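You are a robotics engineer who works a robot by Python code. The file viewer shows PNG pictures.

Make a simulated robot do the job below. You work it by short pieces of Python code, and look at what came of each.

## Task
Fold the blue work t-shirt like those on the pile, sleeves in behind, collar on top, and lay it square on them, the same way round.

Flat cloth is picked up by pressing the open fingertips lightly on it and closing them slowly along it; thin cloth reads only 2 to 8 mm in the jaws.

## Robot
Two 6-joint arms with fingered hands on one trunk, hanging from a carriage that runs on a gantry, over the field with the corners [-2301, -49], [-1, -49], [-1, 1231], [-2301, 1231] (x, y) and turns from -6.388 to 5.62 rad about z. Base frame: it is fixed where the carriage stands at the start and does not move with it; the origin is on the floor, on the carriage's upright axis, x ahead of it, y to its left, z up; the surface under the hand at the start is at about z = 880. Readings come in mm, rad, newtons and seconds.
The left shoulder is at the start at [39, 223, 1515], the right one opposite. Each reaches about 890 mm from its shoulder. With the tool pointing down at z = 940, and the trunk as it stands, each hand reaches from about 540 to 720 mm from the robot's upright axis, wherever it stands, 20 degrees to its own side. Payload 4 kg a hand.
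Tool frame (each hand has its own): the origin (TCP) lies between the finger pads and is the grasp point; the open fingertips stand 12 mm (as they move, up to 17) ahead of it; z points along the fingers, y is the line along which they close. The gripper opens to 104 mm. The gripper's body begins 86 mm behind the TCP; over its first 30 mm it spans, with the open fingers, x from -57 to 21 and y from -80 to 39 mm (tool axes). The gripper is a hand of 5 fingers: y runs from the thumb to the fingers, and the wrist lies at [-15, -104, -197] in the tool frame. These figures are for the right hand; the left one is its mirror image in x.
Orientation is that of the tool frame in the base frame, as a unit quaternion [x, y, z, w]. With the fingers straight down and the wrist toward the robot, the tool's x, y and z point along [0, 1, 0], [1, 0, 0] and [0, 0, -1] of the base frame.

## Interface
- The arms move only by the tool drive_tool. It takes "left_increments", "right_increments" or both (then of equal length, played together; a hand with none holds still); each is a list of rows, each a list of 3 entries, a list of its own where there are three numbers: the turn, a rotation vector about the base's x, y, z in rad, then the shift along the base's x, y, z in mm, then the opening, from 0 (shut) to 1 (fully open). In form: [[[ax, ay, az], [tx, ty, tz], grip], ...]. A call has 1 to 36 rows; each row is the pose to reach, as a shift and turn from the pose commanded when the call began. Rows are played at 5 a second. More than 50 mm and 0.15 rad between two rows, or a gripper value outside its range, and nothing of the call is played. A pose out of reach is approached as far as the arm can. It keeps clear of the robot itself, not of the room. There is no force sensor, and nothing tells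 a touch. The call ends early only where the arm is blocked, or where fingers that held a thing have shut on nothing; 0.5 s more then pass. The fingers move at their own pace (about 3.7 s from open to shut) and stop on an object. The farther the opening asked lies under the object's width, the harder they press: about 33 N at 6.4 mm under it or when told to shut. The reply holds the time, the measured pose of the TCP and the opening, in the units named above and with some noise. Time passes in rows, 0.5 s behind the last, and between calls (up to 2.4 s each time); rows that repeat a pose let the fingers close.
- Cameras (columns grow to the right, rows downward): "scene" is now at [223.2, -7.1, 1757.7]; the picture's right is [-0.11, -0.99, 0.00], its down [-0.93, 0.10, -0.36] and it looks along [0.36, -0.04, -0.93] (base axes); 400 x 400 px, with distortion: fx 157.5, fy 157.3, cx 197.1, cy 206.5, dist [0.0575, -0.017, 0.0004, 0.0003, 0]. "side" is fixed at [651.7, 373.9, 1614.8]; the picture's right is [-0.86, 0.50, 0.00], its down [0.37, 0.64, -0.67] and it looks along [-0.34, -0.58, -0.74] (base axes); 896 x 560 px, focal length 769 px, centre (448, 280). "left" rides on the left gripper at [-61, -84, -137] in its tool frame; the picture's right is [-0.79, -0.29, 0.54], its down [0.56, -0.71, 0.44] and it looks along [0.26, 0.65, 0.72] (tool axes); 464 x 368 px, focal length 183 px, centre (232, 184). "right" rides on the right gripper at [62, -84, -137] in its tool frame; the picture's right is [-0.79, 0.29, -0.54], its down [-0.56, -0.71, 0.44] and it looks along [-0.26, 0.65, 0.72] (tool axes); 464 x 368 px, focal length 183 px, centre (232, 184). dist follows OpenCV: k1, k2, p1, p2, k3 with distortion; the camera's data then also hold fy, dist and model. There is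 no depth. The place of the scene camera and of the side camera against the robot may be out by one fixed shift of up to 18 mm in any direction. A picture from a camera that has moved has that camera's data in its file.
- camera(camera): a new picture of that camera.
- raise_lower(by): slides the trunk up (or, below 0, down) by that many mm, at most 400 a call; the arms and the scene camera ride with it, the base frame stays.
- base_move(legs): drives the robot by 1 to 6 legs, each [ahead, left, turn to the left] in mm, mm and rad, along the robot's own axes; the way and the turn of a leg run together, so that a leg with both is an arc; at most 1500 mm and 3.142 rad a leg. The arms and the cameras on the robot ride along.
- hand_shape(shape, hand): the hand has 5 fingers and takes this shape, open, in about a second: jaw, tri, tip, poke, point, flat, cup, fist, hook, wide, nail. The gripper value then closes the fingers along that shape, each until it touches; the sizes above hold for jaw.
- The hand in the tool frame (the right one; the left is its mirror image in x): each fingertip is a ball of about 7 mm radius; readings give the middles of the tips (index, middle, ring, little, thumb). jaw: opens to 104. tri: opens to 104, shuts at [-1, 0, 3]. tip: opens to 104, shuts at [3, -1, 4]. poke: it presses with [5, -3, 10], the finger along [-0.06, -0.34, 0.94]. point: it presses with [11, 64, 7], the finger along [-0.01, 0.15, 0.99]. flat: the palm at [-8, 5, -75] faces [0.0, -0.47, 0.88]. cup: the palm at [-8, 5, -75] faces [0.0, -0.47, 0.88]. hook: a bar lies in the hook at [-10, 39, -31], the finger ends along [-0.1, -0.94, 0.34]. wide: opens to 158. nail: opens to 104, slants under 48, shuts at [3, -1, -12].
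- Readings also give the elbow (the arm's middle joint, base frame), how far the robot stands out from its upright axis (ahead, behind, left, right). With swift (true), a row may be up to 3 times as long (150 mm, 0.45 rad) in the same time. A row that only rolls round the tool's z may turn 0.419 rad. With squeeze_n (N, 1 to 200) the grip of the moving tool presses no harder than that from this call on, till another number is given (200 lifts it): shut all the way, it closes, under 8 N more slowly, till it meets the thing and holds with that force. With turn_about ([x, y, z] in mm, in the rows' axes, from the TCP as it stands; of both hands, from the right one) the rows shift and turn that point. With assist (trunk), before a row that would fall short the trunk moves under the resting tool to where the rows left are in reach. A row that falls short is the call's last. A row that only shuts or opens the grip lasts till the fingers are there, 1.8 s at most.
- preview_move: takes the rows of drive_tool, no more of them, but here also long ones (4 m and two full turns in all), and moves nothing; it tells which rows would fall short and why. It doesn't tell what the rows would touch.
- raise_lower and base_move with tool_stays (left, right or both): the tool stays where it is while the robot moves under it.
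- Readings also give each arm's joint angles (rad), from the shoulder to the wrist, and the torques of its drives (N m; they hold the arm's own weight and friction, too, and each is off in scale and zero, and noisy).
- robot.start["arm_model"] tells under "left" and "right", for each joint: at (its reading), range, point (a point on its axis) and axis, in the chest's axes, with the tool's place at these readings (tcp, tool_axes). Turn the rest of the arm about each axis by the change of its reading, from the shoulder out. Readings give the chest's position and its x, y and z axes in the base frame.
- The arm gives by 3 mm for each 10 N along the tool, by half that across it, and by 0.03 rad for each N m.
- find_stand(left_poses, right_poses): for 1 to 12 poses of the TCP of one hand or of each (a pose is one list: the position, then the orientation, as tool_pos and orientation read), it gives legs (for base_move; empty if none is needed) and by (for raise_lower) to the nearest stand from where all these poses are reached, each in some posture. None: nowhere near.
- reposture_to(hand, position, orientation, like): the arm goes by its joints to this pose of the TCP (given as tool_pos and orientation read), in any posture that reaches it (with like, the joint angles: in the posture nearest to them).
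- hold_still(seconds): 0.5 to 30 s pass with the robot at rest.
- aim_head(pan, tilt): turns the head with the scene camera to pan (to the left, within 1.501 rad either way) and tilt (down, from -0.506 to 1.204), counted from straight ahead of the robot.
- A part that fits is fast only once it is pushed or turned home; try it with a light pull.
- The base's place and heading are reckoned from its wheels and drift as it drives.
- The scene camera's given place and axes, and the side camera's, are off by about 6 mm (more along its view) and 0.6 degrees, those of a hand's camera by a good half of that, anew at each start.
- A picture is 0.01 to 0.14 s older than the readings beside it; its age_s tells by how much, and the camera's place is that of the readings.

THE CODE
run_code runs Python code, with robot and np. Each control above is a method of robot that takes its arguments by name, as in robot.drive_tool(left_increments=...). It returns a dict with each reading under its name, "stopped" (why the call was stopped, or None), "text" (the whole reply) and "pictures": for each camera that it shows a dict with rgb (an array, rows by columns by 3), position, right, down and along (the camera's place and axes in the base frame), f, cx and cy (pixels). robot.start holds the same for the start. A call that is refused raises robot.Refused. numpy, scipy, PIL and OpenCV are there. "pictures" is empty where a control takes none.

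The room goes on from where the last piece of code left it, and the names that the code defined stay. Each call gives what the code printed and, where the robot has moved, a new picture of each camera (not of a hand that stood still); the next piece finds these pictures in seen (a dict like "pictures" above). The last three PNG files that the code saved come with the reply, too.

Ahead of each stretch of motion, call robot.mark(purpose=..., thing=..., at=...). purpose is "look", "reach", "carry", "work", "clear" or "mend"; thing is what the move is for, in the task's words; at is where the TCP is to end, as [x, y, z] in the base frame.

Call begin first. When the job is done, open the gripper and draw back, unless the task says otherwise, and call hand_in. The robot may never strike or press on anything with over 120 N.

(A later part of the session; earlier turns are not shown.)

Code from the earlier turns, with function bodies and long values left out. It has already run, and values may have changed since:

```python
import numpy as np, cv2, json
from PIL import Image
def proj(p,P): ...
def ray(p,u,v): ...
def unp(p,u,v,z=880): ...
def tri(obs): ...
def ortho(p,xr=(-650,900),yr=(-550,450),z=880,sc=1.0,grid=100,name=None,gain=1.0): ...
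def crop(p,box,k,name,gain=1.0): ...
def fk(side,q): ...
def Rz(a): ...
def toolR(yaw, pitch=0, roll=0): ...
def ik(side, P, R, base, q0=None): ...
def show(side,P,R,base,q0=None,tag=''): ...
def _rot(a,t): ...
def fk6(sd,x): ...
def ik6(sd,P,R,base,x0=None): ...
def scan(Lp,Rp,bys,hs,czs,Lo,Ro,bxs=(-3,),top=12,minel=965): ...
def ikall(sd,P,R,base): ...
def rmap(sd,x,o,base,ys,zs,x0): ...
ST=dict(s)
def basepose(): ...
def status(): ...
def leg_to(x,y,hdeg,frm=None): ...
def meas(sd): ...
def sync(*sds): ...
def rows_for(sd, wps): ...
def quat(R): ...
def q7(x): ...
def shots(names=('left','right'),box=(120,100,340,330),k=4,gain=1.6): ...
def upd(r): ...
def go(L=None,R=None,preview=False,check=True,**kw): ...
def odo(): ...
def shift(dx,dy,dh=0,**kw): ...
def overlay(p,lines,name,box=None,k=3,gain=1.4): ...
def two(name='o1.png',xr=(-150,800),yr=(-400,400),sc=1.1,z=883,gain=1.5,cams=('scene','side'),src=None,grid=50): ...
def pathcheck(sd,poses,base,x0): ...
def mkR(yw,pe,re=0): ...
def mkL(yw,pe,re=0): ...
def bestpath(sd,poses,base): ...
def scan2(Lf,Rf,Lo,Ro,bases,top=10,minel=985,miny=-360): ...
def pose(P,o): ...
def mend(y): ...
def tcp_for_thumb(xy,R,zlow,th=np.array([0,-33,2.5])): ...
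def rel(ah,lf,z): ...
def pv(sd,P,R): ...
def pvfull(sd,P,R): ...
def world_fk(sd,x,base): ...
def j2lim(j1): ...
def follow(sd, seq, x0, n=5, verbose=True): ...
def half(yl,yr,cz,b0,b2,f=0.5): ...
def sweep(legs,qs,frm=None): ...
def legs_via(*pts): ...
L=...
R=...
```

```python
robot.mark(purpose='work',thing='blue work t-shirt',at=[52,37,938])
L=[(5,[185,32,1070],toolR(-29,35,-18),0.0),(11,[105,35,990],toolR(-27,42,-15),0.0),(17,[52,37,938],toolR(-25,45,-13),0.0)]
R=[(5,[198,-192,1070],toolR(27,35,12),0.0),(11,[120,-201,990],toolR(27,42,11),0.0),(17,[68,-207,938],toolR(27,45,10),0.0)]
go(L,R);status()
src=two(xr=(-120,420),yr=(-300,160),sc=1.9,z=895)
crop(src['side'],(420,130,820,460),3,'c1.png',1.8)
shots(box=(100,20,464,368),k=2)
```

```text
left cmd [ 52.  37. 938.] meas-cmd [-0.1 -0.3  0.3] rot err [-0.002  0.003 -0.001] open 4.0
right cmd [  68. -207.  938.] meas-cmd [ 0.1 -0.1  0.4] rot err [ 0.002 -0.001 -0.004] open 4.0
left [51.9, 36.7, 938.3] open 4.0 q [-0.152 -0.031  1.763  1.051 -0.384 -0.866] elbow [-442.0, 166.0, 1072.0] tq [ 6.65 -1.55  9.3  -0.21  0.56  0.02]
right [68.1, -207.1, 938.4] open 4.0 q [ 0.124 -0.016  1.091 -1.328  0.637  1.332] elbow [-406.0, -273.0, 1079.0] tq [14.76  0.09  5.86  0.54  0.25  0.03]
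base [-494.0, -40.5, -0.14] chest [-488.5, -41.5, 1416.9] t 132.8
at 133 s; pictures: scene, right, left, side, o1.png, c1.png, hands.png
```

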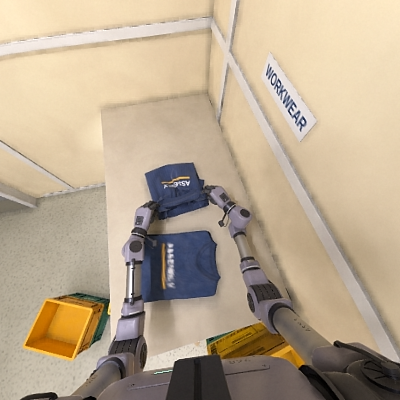

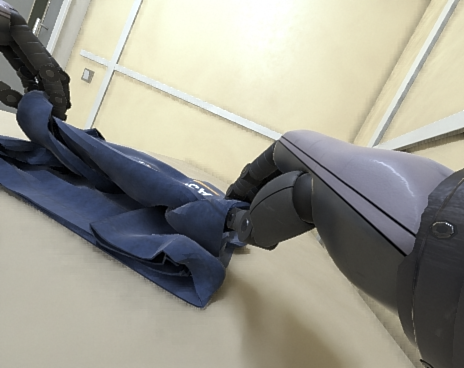

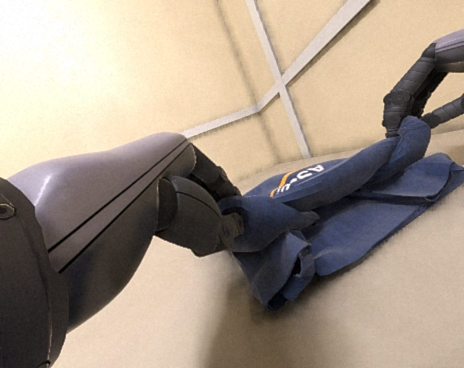

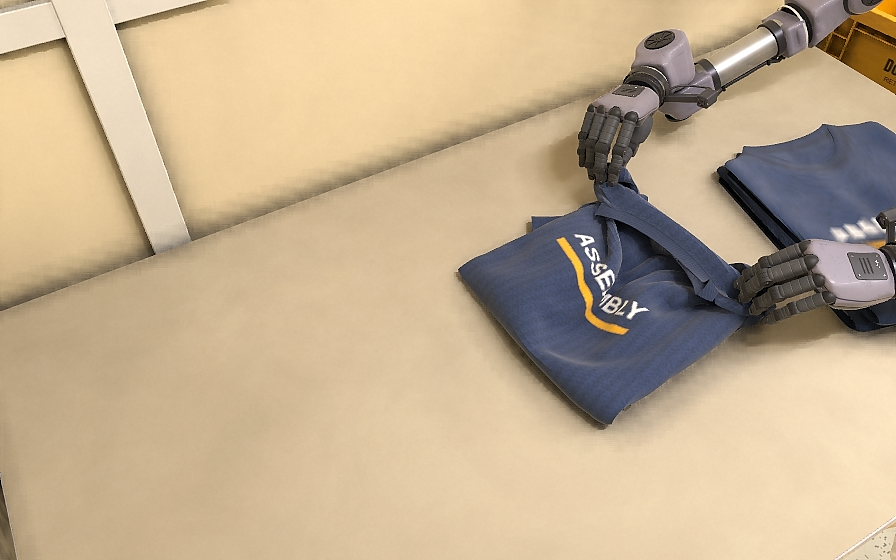

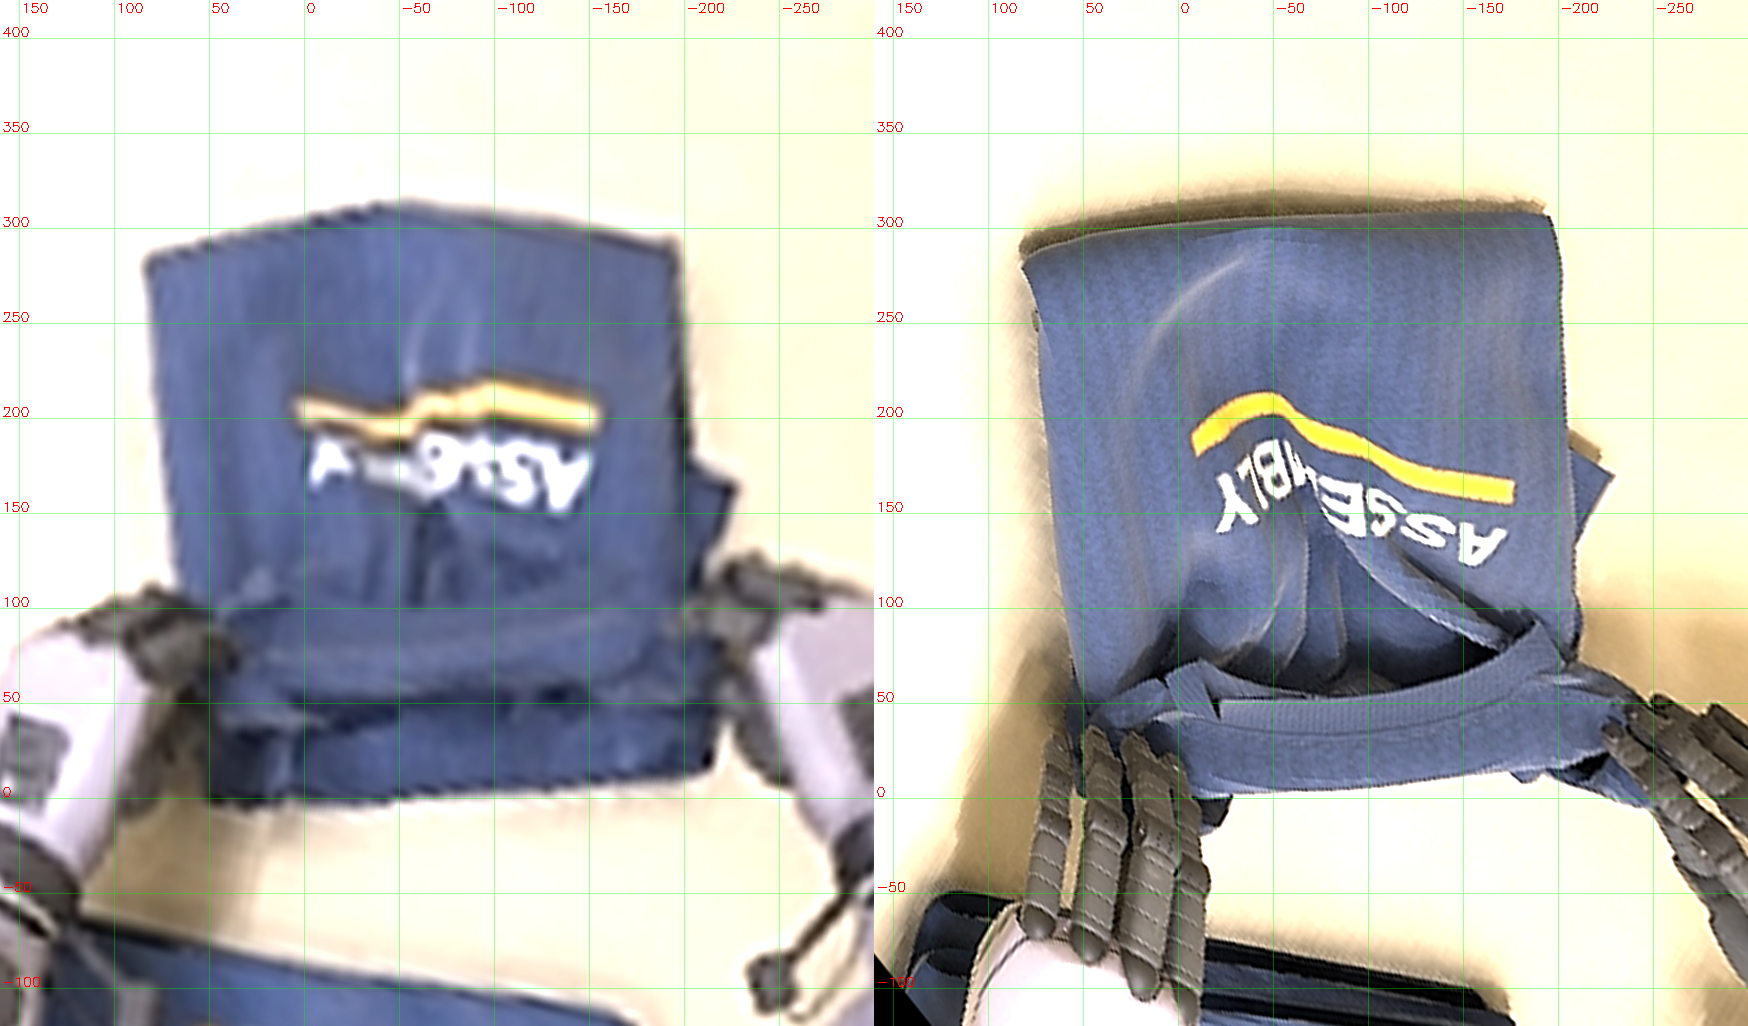

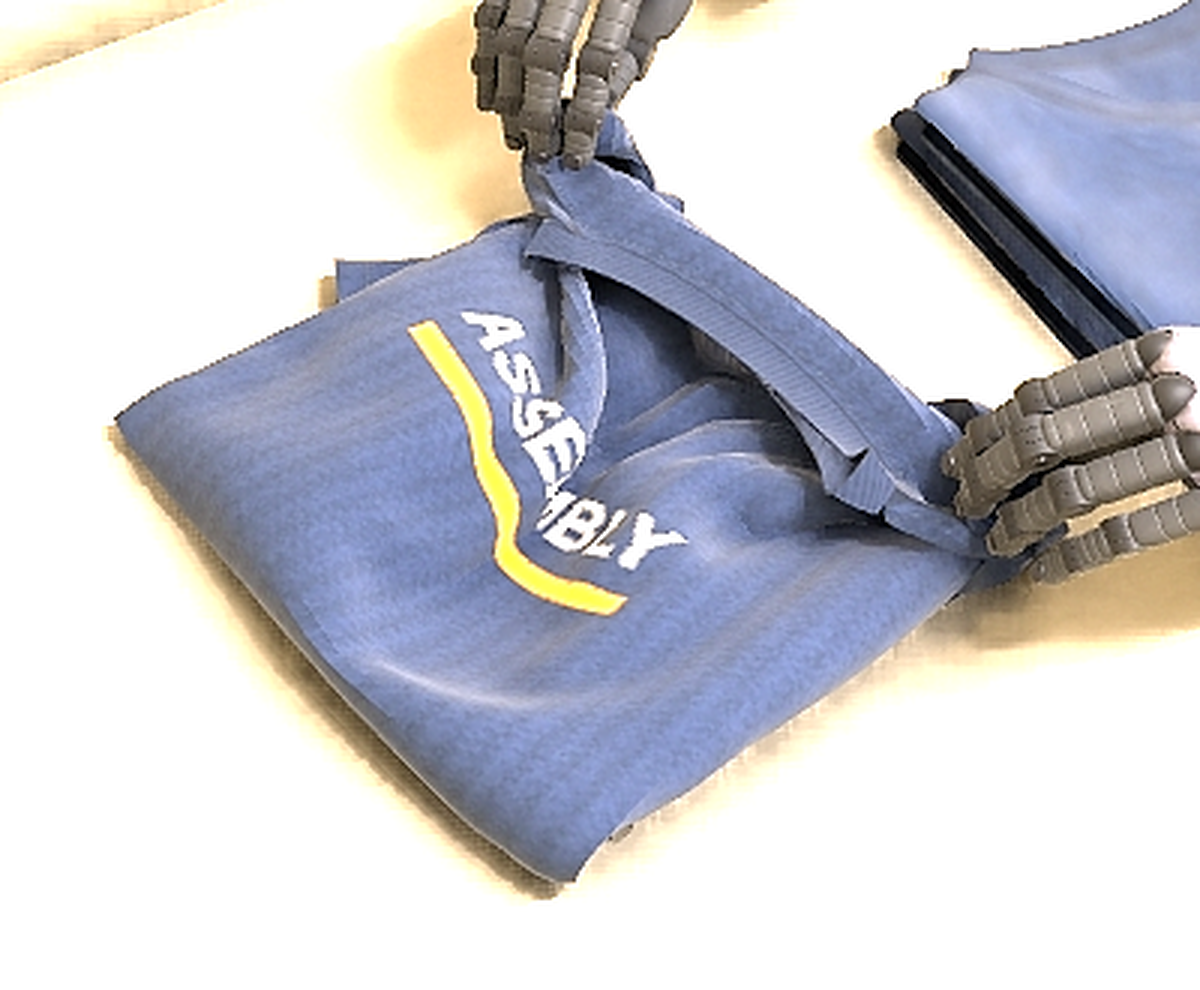

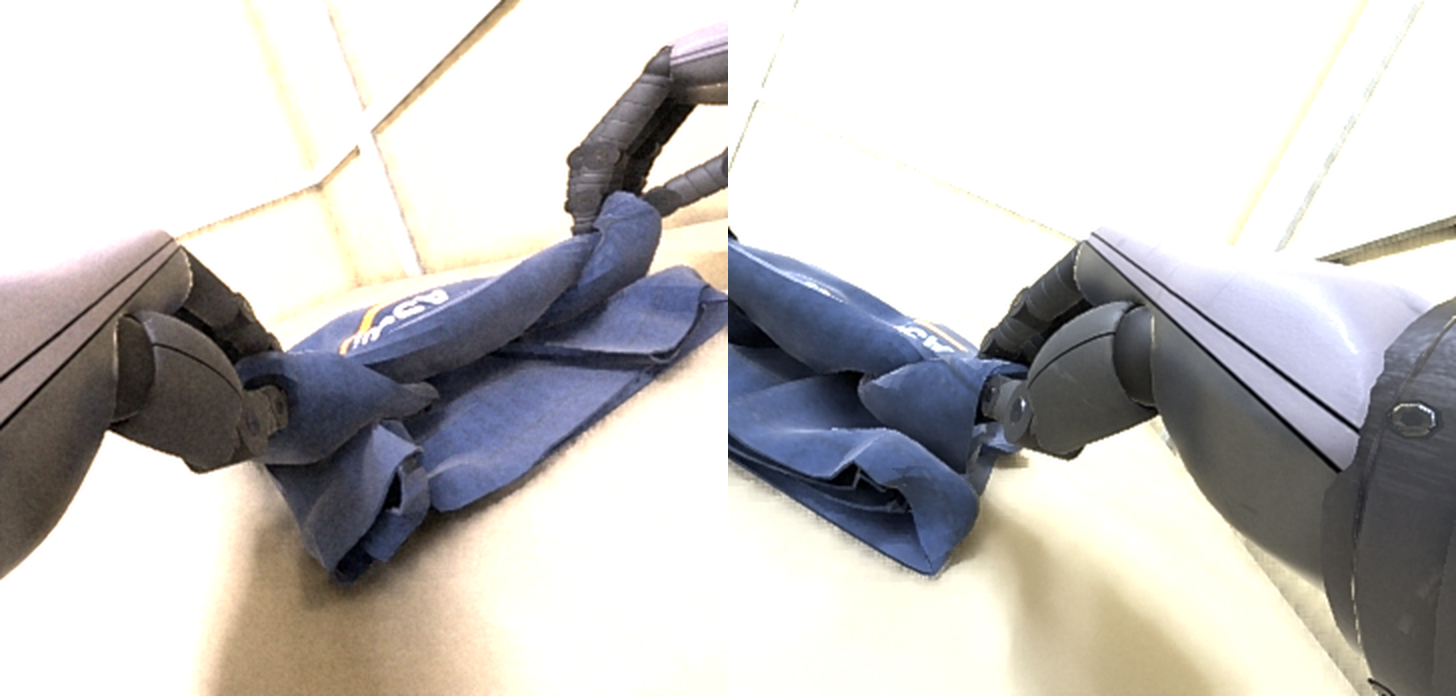

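```python
robot.mark(purpose='mend',thing='blue work t-shirt',at=[477,50,1125])
L=[(5,[110,36,1005],toolR(-27,42,-15),0.0),(10,[185,37,1080],toolR(-29,35,-18),0.0),(14,[245,38,1128],toolR(-29,28,-20),0.0)]
R=[(5,[125,-203,1005],toolR(27,42,11),0.0),(10,[200,-198,1080],toolR(27,35,12),0.0),(14,[260,-194,1128],toolR(27,28,12),0.0)]
go(L,R)
shift(232,3,1.0);status()
shots(box=(0,20,464,368),k=2)
```

```text
left cmd [ 245.   38. 1128.] meas-cmd [-0.4 -0.1  0. ] rot err [ 0.    -0.005  0.001] open 4.0
right cmd [ 260. -194. 1128.] meas-cmd [ 0.6 -0.2  0.3] rot err [-0.002  0.004  0.001] open 4.0
left [477.4, 60.3, 1128.0] open 4.0 q [ 0.607  0.054  1.452  0.625 -1.031 -0.171] elbow [32.0, 174.0, 1152.0] tq [18.74 -0.68  9.2  -0.25  1.    0.03]
right [499.1, -171.4, 1128.2] open 4.0 q [ 0.887  0.003  0.698 -2.196  0.815  2.272] elbow [45.0, -296.0, 1223.0] tq [30.36 -0.64  6.43  1.72 -0.52 -0.06]
base [-254.2, -36.0, -0.11] chest [-253.6, -37.1, 1416.9] t 139.0
at 139 s; pictures: scene, right, left, side, hands.png
```

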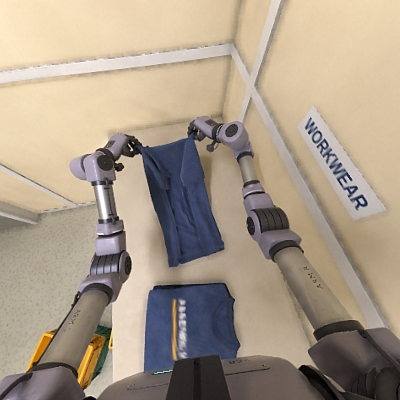

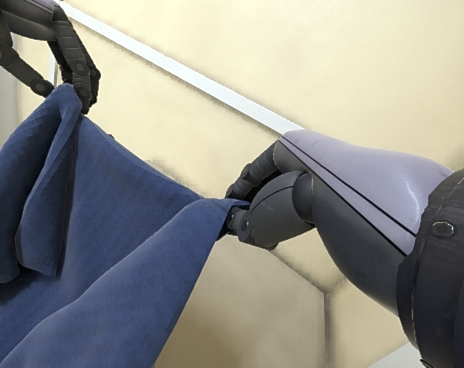

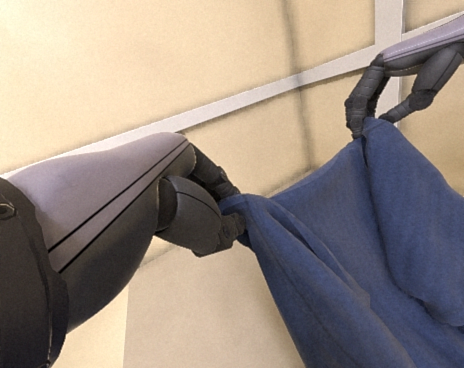

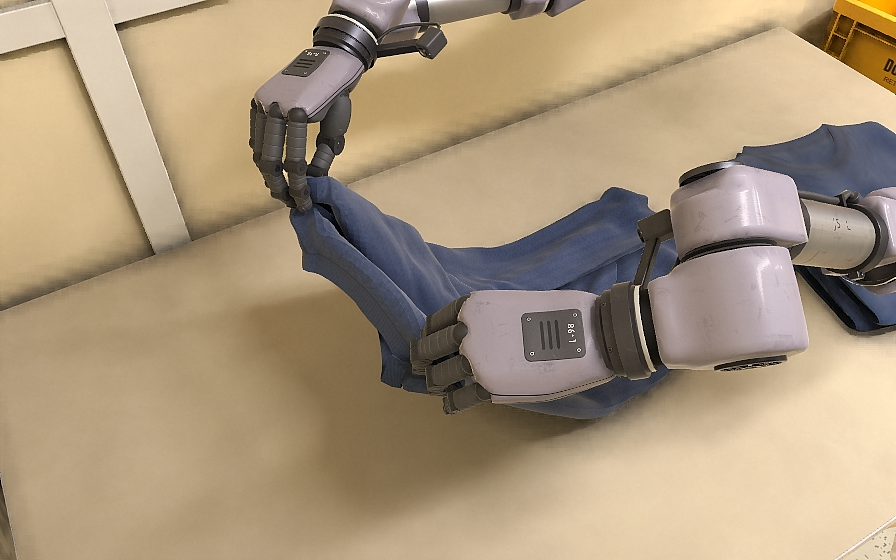

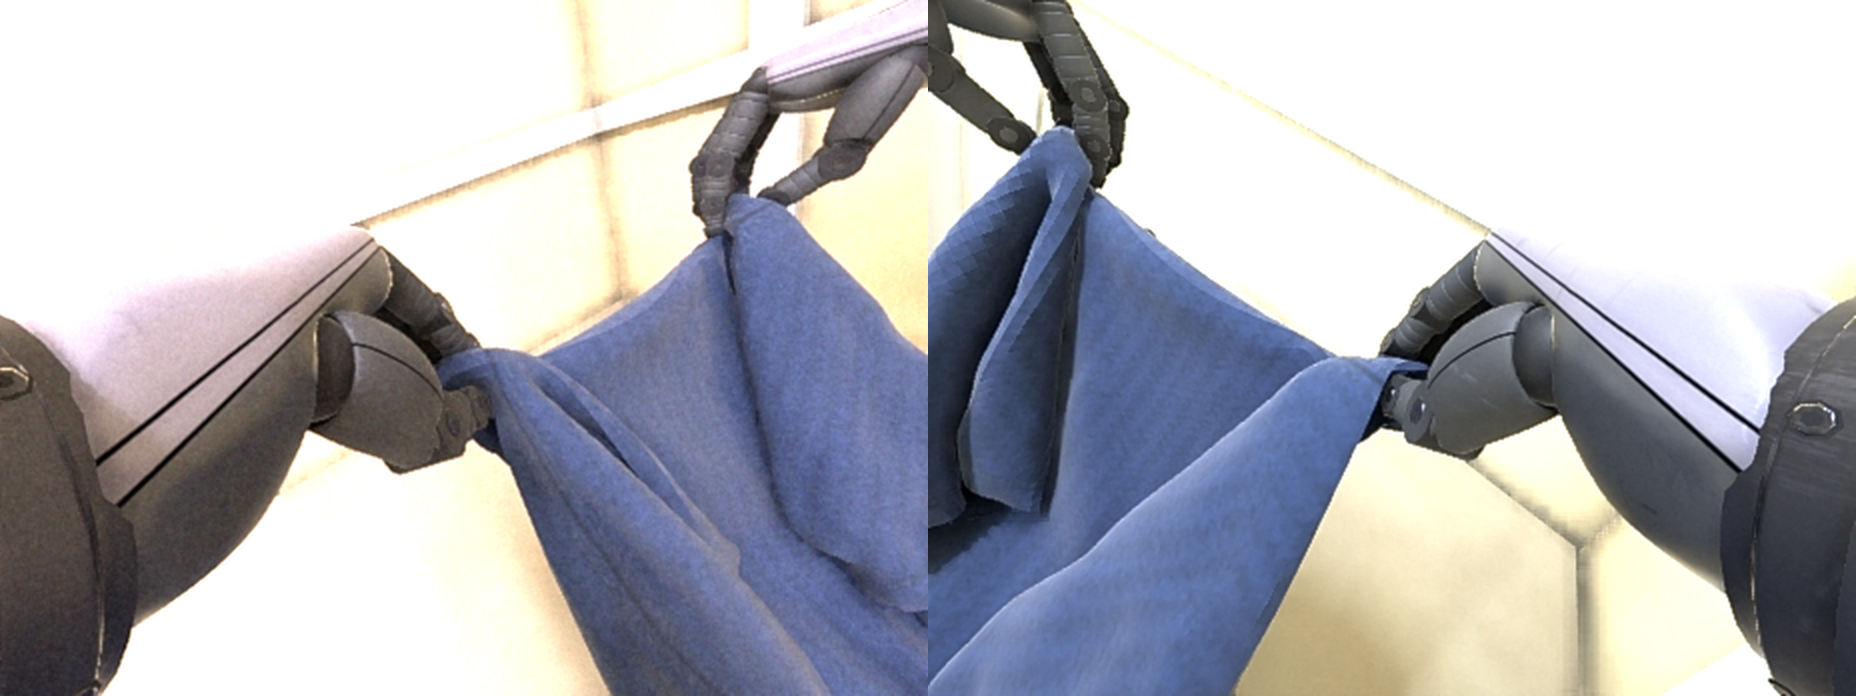

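```python
robot.mark(purpose='mend',thing='blue work t-shirt',at=[594,66,897])
shift(192,-2,0,tool_stays='both')
L=[(6,[552,63,1030],toolR(-25,15,-14),0.0),(11,[598,66,945],toolR(-22,7,-5),0.0),(15,[594,66,896],toolR(-22,3,0),0.0)]
R=[(6,[568,-166,1030],toolR(26,15,10),0.0),(11,[612,-162,945],toolR(26,7,4),0.0),(15,[608,-162,896],toolR(26,3,0),0.0)]
go(L,R);status()
src=two()
shots(box=(100,0,464,368),k=2)
```

```text
left cmd [594.  66. 896.] meas-cmd [ 0.9 -0.3  0.9] rot err [ 0.001 -0.003 -0.   ] open 4.0
right cmd [ 608. -162.  896.] meas-cmd [0.6 0.6 1. ] rot err [ 0.006 -0.001 -0.   ] open 3.8
left [594.9, 65.7, 896.9] open 4.0 q [ 0.478 -0.119  1.094  0.07  -0.895 -0.278] elbow [179.0, 116.0, 1128.0] tq [14.7  -3.42  8.68 -0.76  0.46 -0.1 ]
right [608.6, -161.4, 897.0] open 3.8 q [ 0.833 -0.077  0.326 -2.627  0.597  2.271] elbow [226.0, -271.0, 1208.0] tq [26.45 -2.08  4.82  0.99 -0.39 -0.03]
base [-60.9, -40.1, -0.111] chest [-64.3, -39.6, 1416.9] t 147.9
at 148 s; pictures: scene, right, left, side, o1.png, hands.png
```

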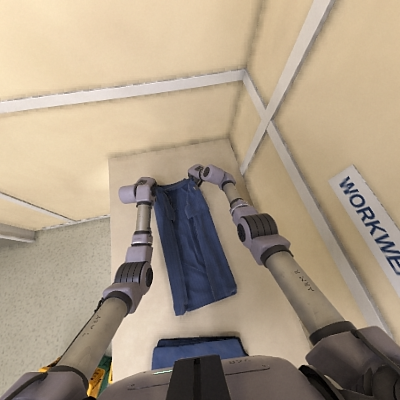

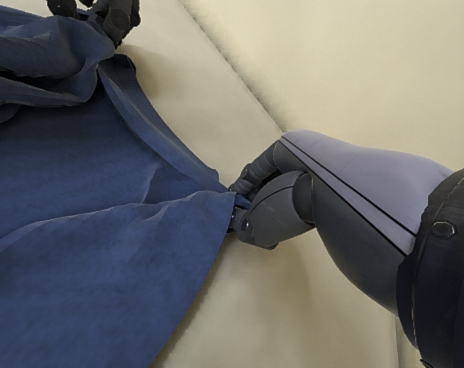

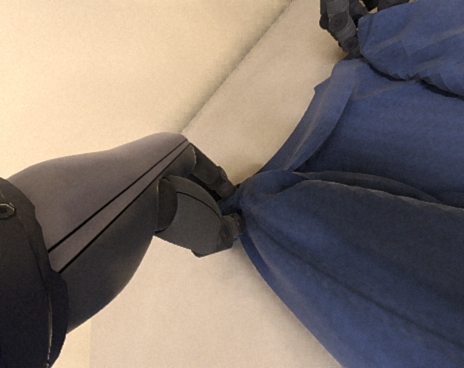

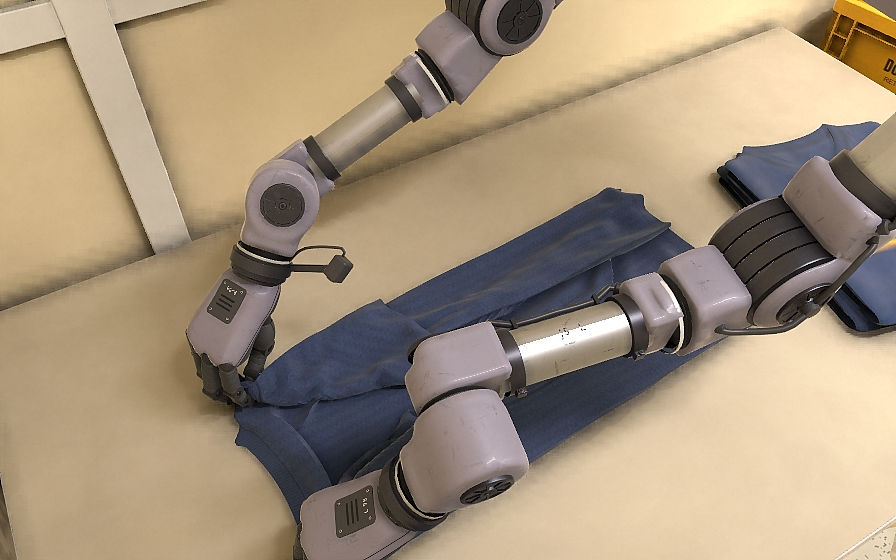

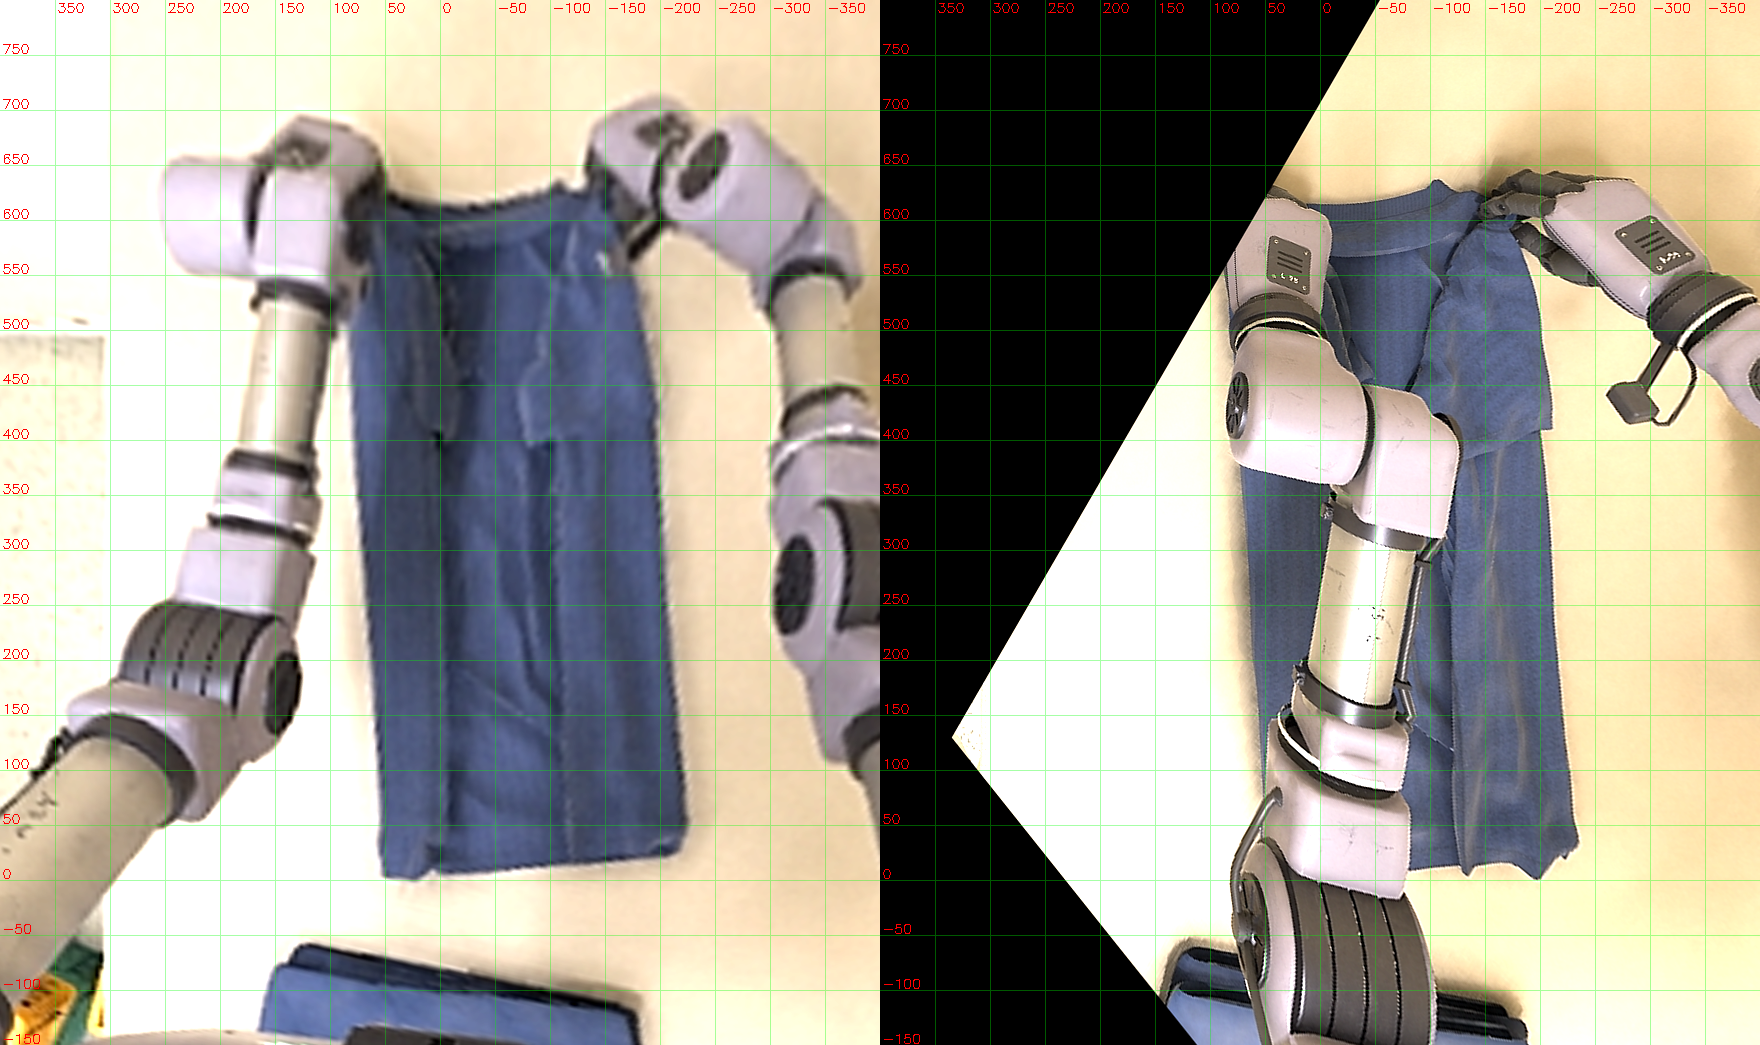

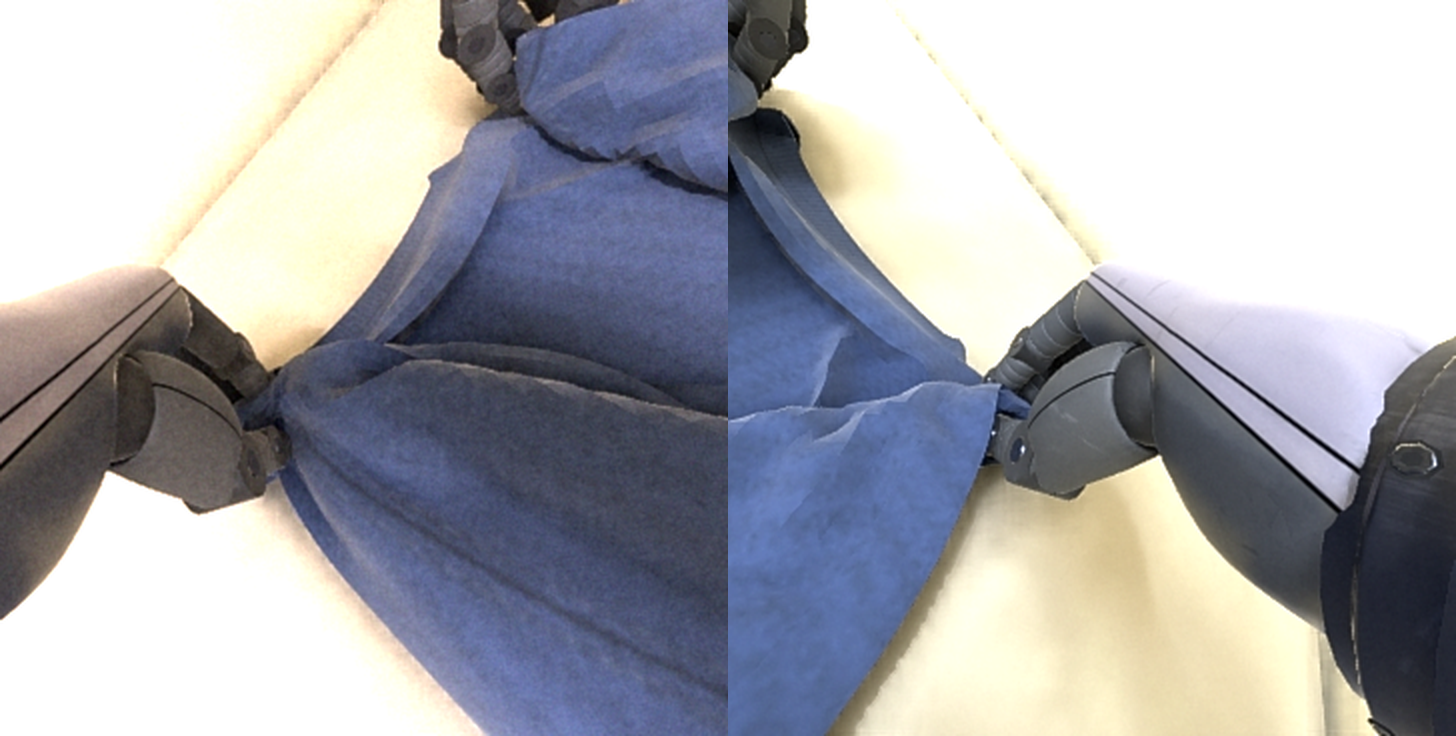

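```python
robot.mark(purpose='mend',thing='blue work t-shirt',at=[560,90,1010])
L=[(1,[594,66,892],None,0.0),(3,[595,66,891],None,0.1),(12,[602,67,891],toolR(-20,1),0.58),(15,[598,69,930],None,0.58),(20,[545,90,1010],toolR(-22,3),0.55)]
R=[(1,[608,-162,892],None,0.0),(3,[608,-162,891],None,0.1),(12,[609,-164,891],toolR(25,1),0.58),(15,[604,-166,930],None,0.58),(20,[535,-195,1010],toolR(28,5,5),0.55)]
go(L,R);status()
PP={k:robot.camera(camera=k)['pictures'][k] for k in ('left','right','side','scene')}
two('o1.png',xr=(300,750),yr=(-270,170),sc=2,z=892,cams=('left','right'),src=PP,grid=50)
two('o2.png',xr=(300,750),yr=(-270,170),sc=2,z=892,src=PP,grid=50)
```

```text
left cmd [ 545.   90. 1010.] meas-cmd [-0.3 -0.2  0. ] rot err [-0.001  0.001 -0.   ] open 57.6
right cmd [ 535. -195. 1010.] meas-cmd [0.  0.6 0.4] rot err [ 0.002 -0.001  0.004] open 56.5
left [544.7, 89.8, 1010.0] open 57.6 q [ 0.358 -0.119  1.656  0.065 -1.339 -0.262] elbow [143.0, 120.0, 1107.0] tq [14.98 -2.24  8.9  -0.66  0.67 -0.02]
right [535.0, -194.4, 1010.4] open 56.5 q [ 0.492  0.03   1.304 -2.628  1.23   2.532] elbow [137.0, -297.0, 1128.0] tq [23.47 -0.47  5.74  1.72 -0.48 -0.05]
base [-60.9, -40.2, -0.111] chest [-64.4, -39.7, 1416.7] t 152.9
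at 153 s; pictures: scene, right, left, side, o1.png, o2.png
```

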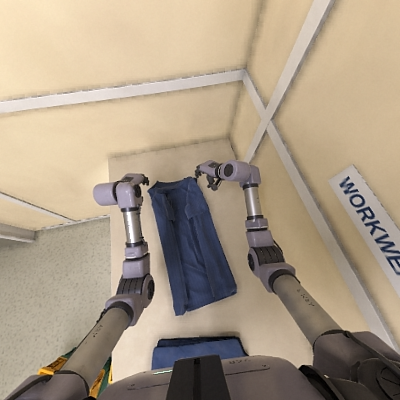

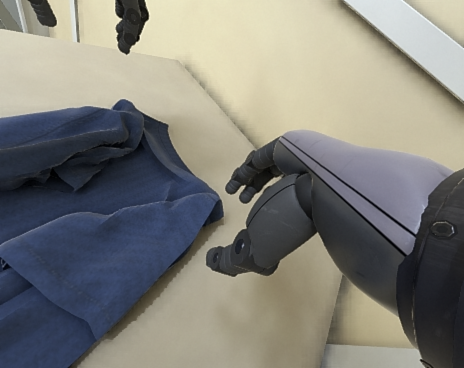

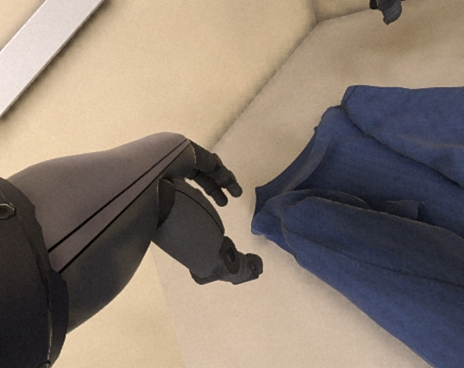

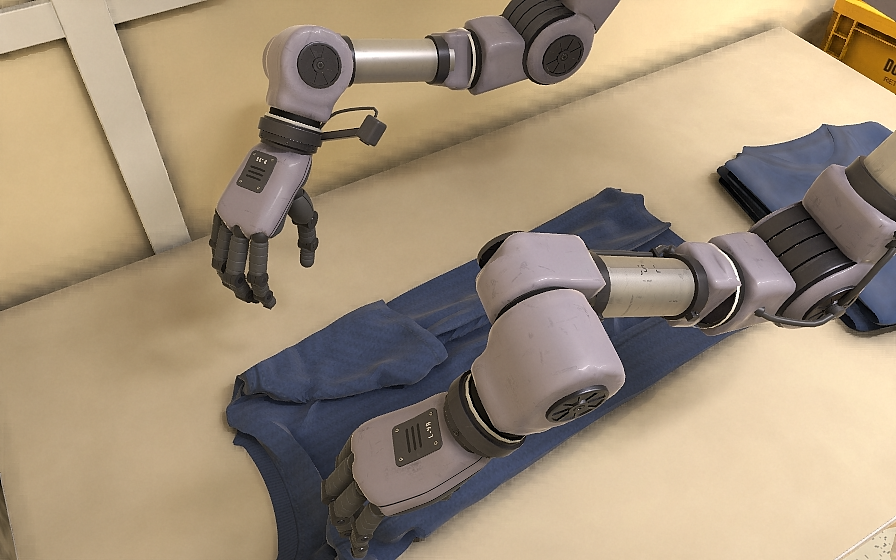

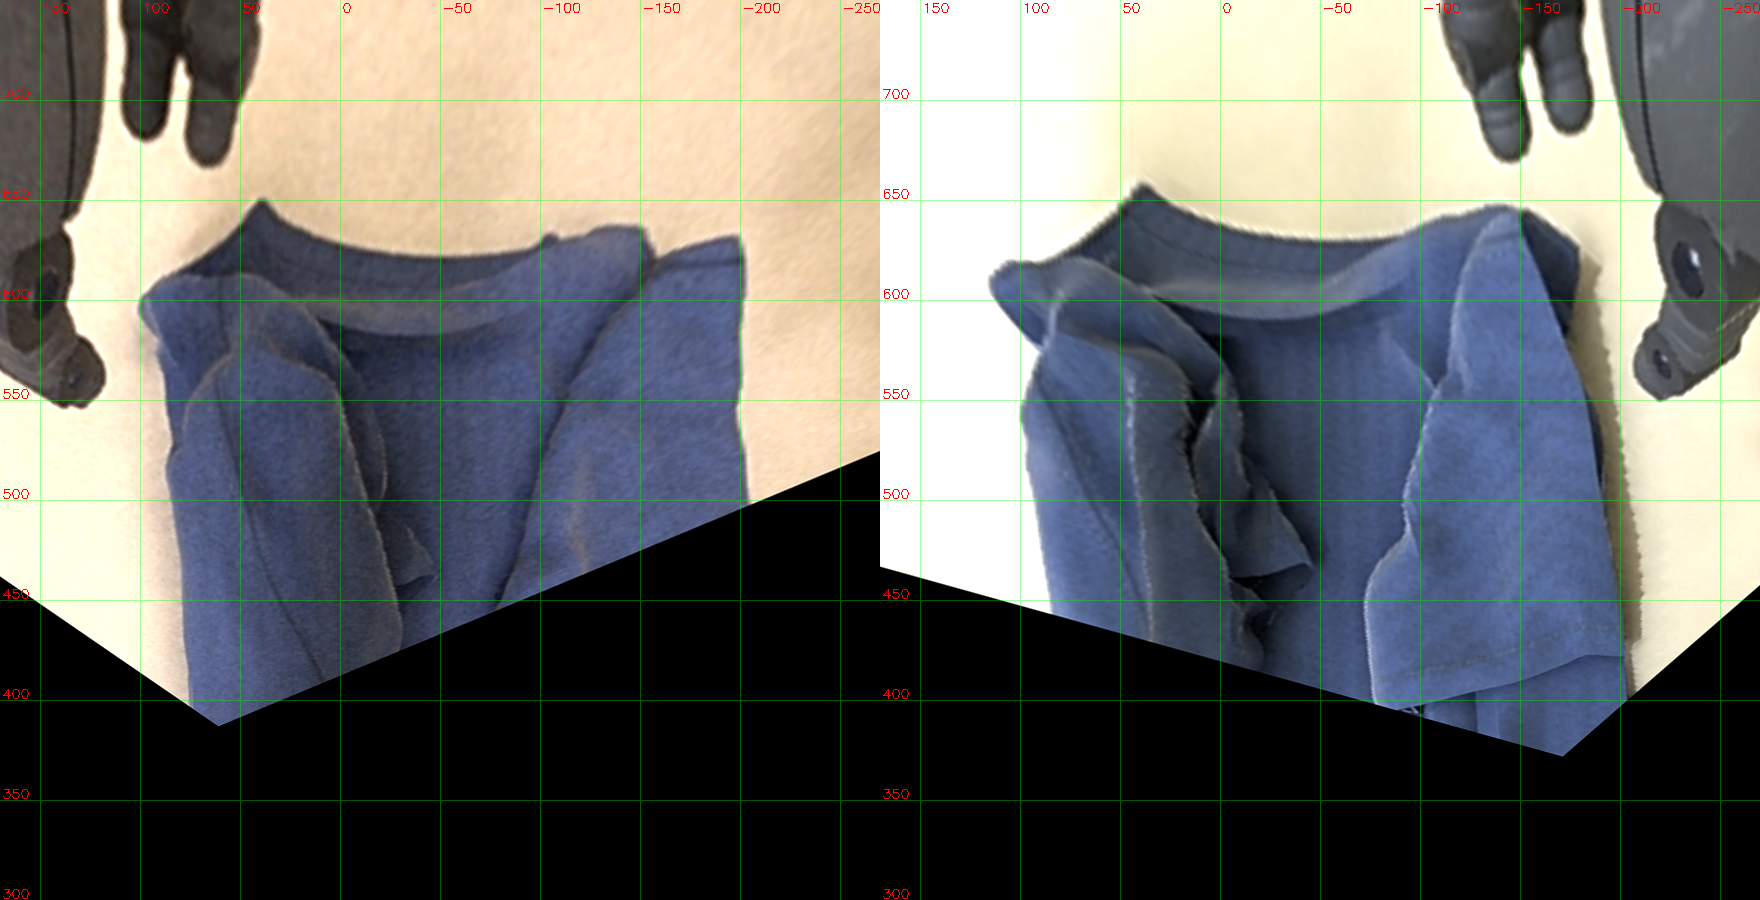

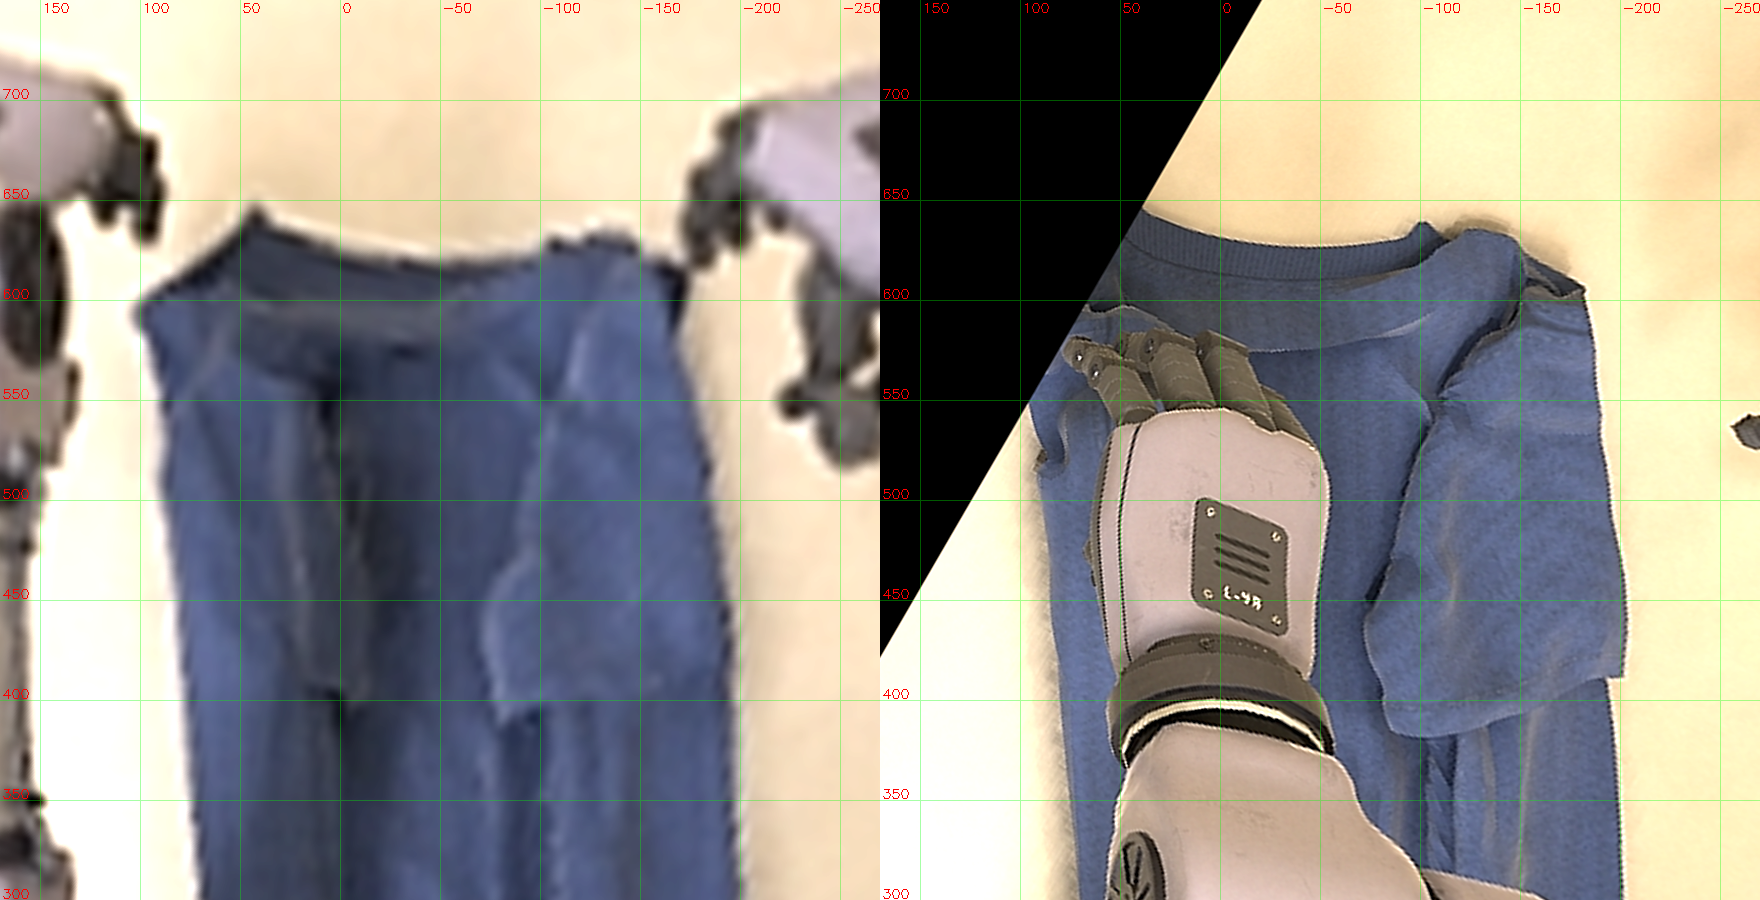

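```python
status()
import inspect
```

```text
left [544.7, 89.8, 1010.0] open 57.6 q [ 0.358 -0.119  1.656  0.065 -1.339 -0.262] elbow [143.0, 120.0, 1107.0] tq [14.98 -2.24  8.9  -0.66  0.67 -0.02]
right [535.0, -194.4, 1010.4] open 56.5 q [ 0.492  0.03   1.304 -2.628  1.23   2.532] elbow [137.0, -297.0, 1128.0] tq [23.47 -0.47  5.74  1.72 -0.48 -0.05]
base [-60.9, -40.2, -0.111] chest [-64.4, -39.7, 1416.7] t 152.9
at 153 s; pictures: none, as the robot has not moved
```

```python
src={k:robot.camera(camera=k)['pictures'][k] for k in ('scene','side','left','right')}
two('o1.png',xr=(-100,750),yr=(-320,250),sc=1.3,src=src)
crop(src['side'],(60,180,560,560),3,'side.png',gain=1.5)
ims=[np.array(Image.fromarray(np.clip(src[k]['rgb']*1.5,0,255).astype(np.uint8)).resize((464*2,368*2),Image.LANCZOS)) for k in ('left','right')]
Image.fromarray(np.hstack(ims)).save('hands.png')
```

```text
at 153 s; pictures: o1.png, side.png, hands.png
```

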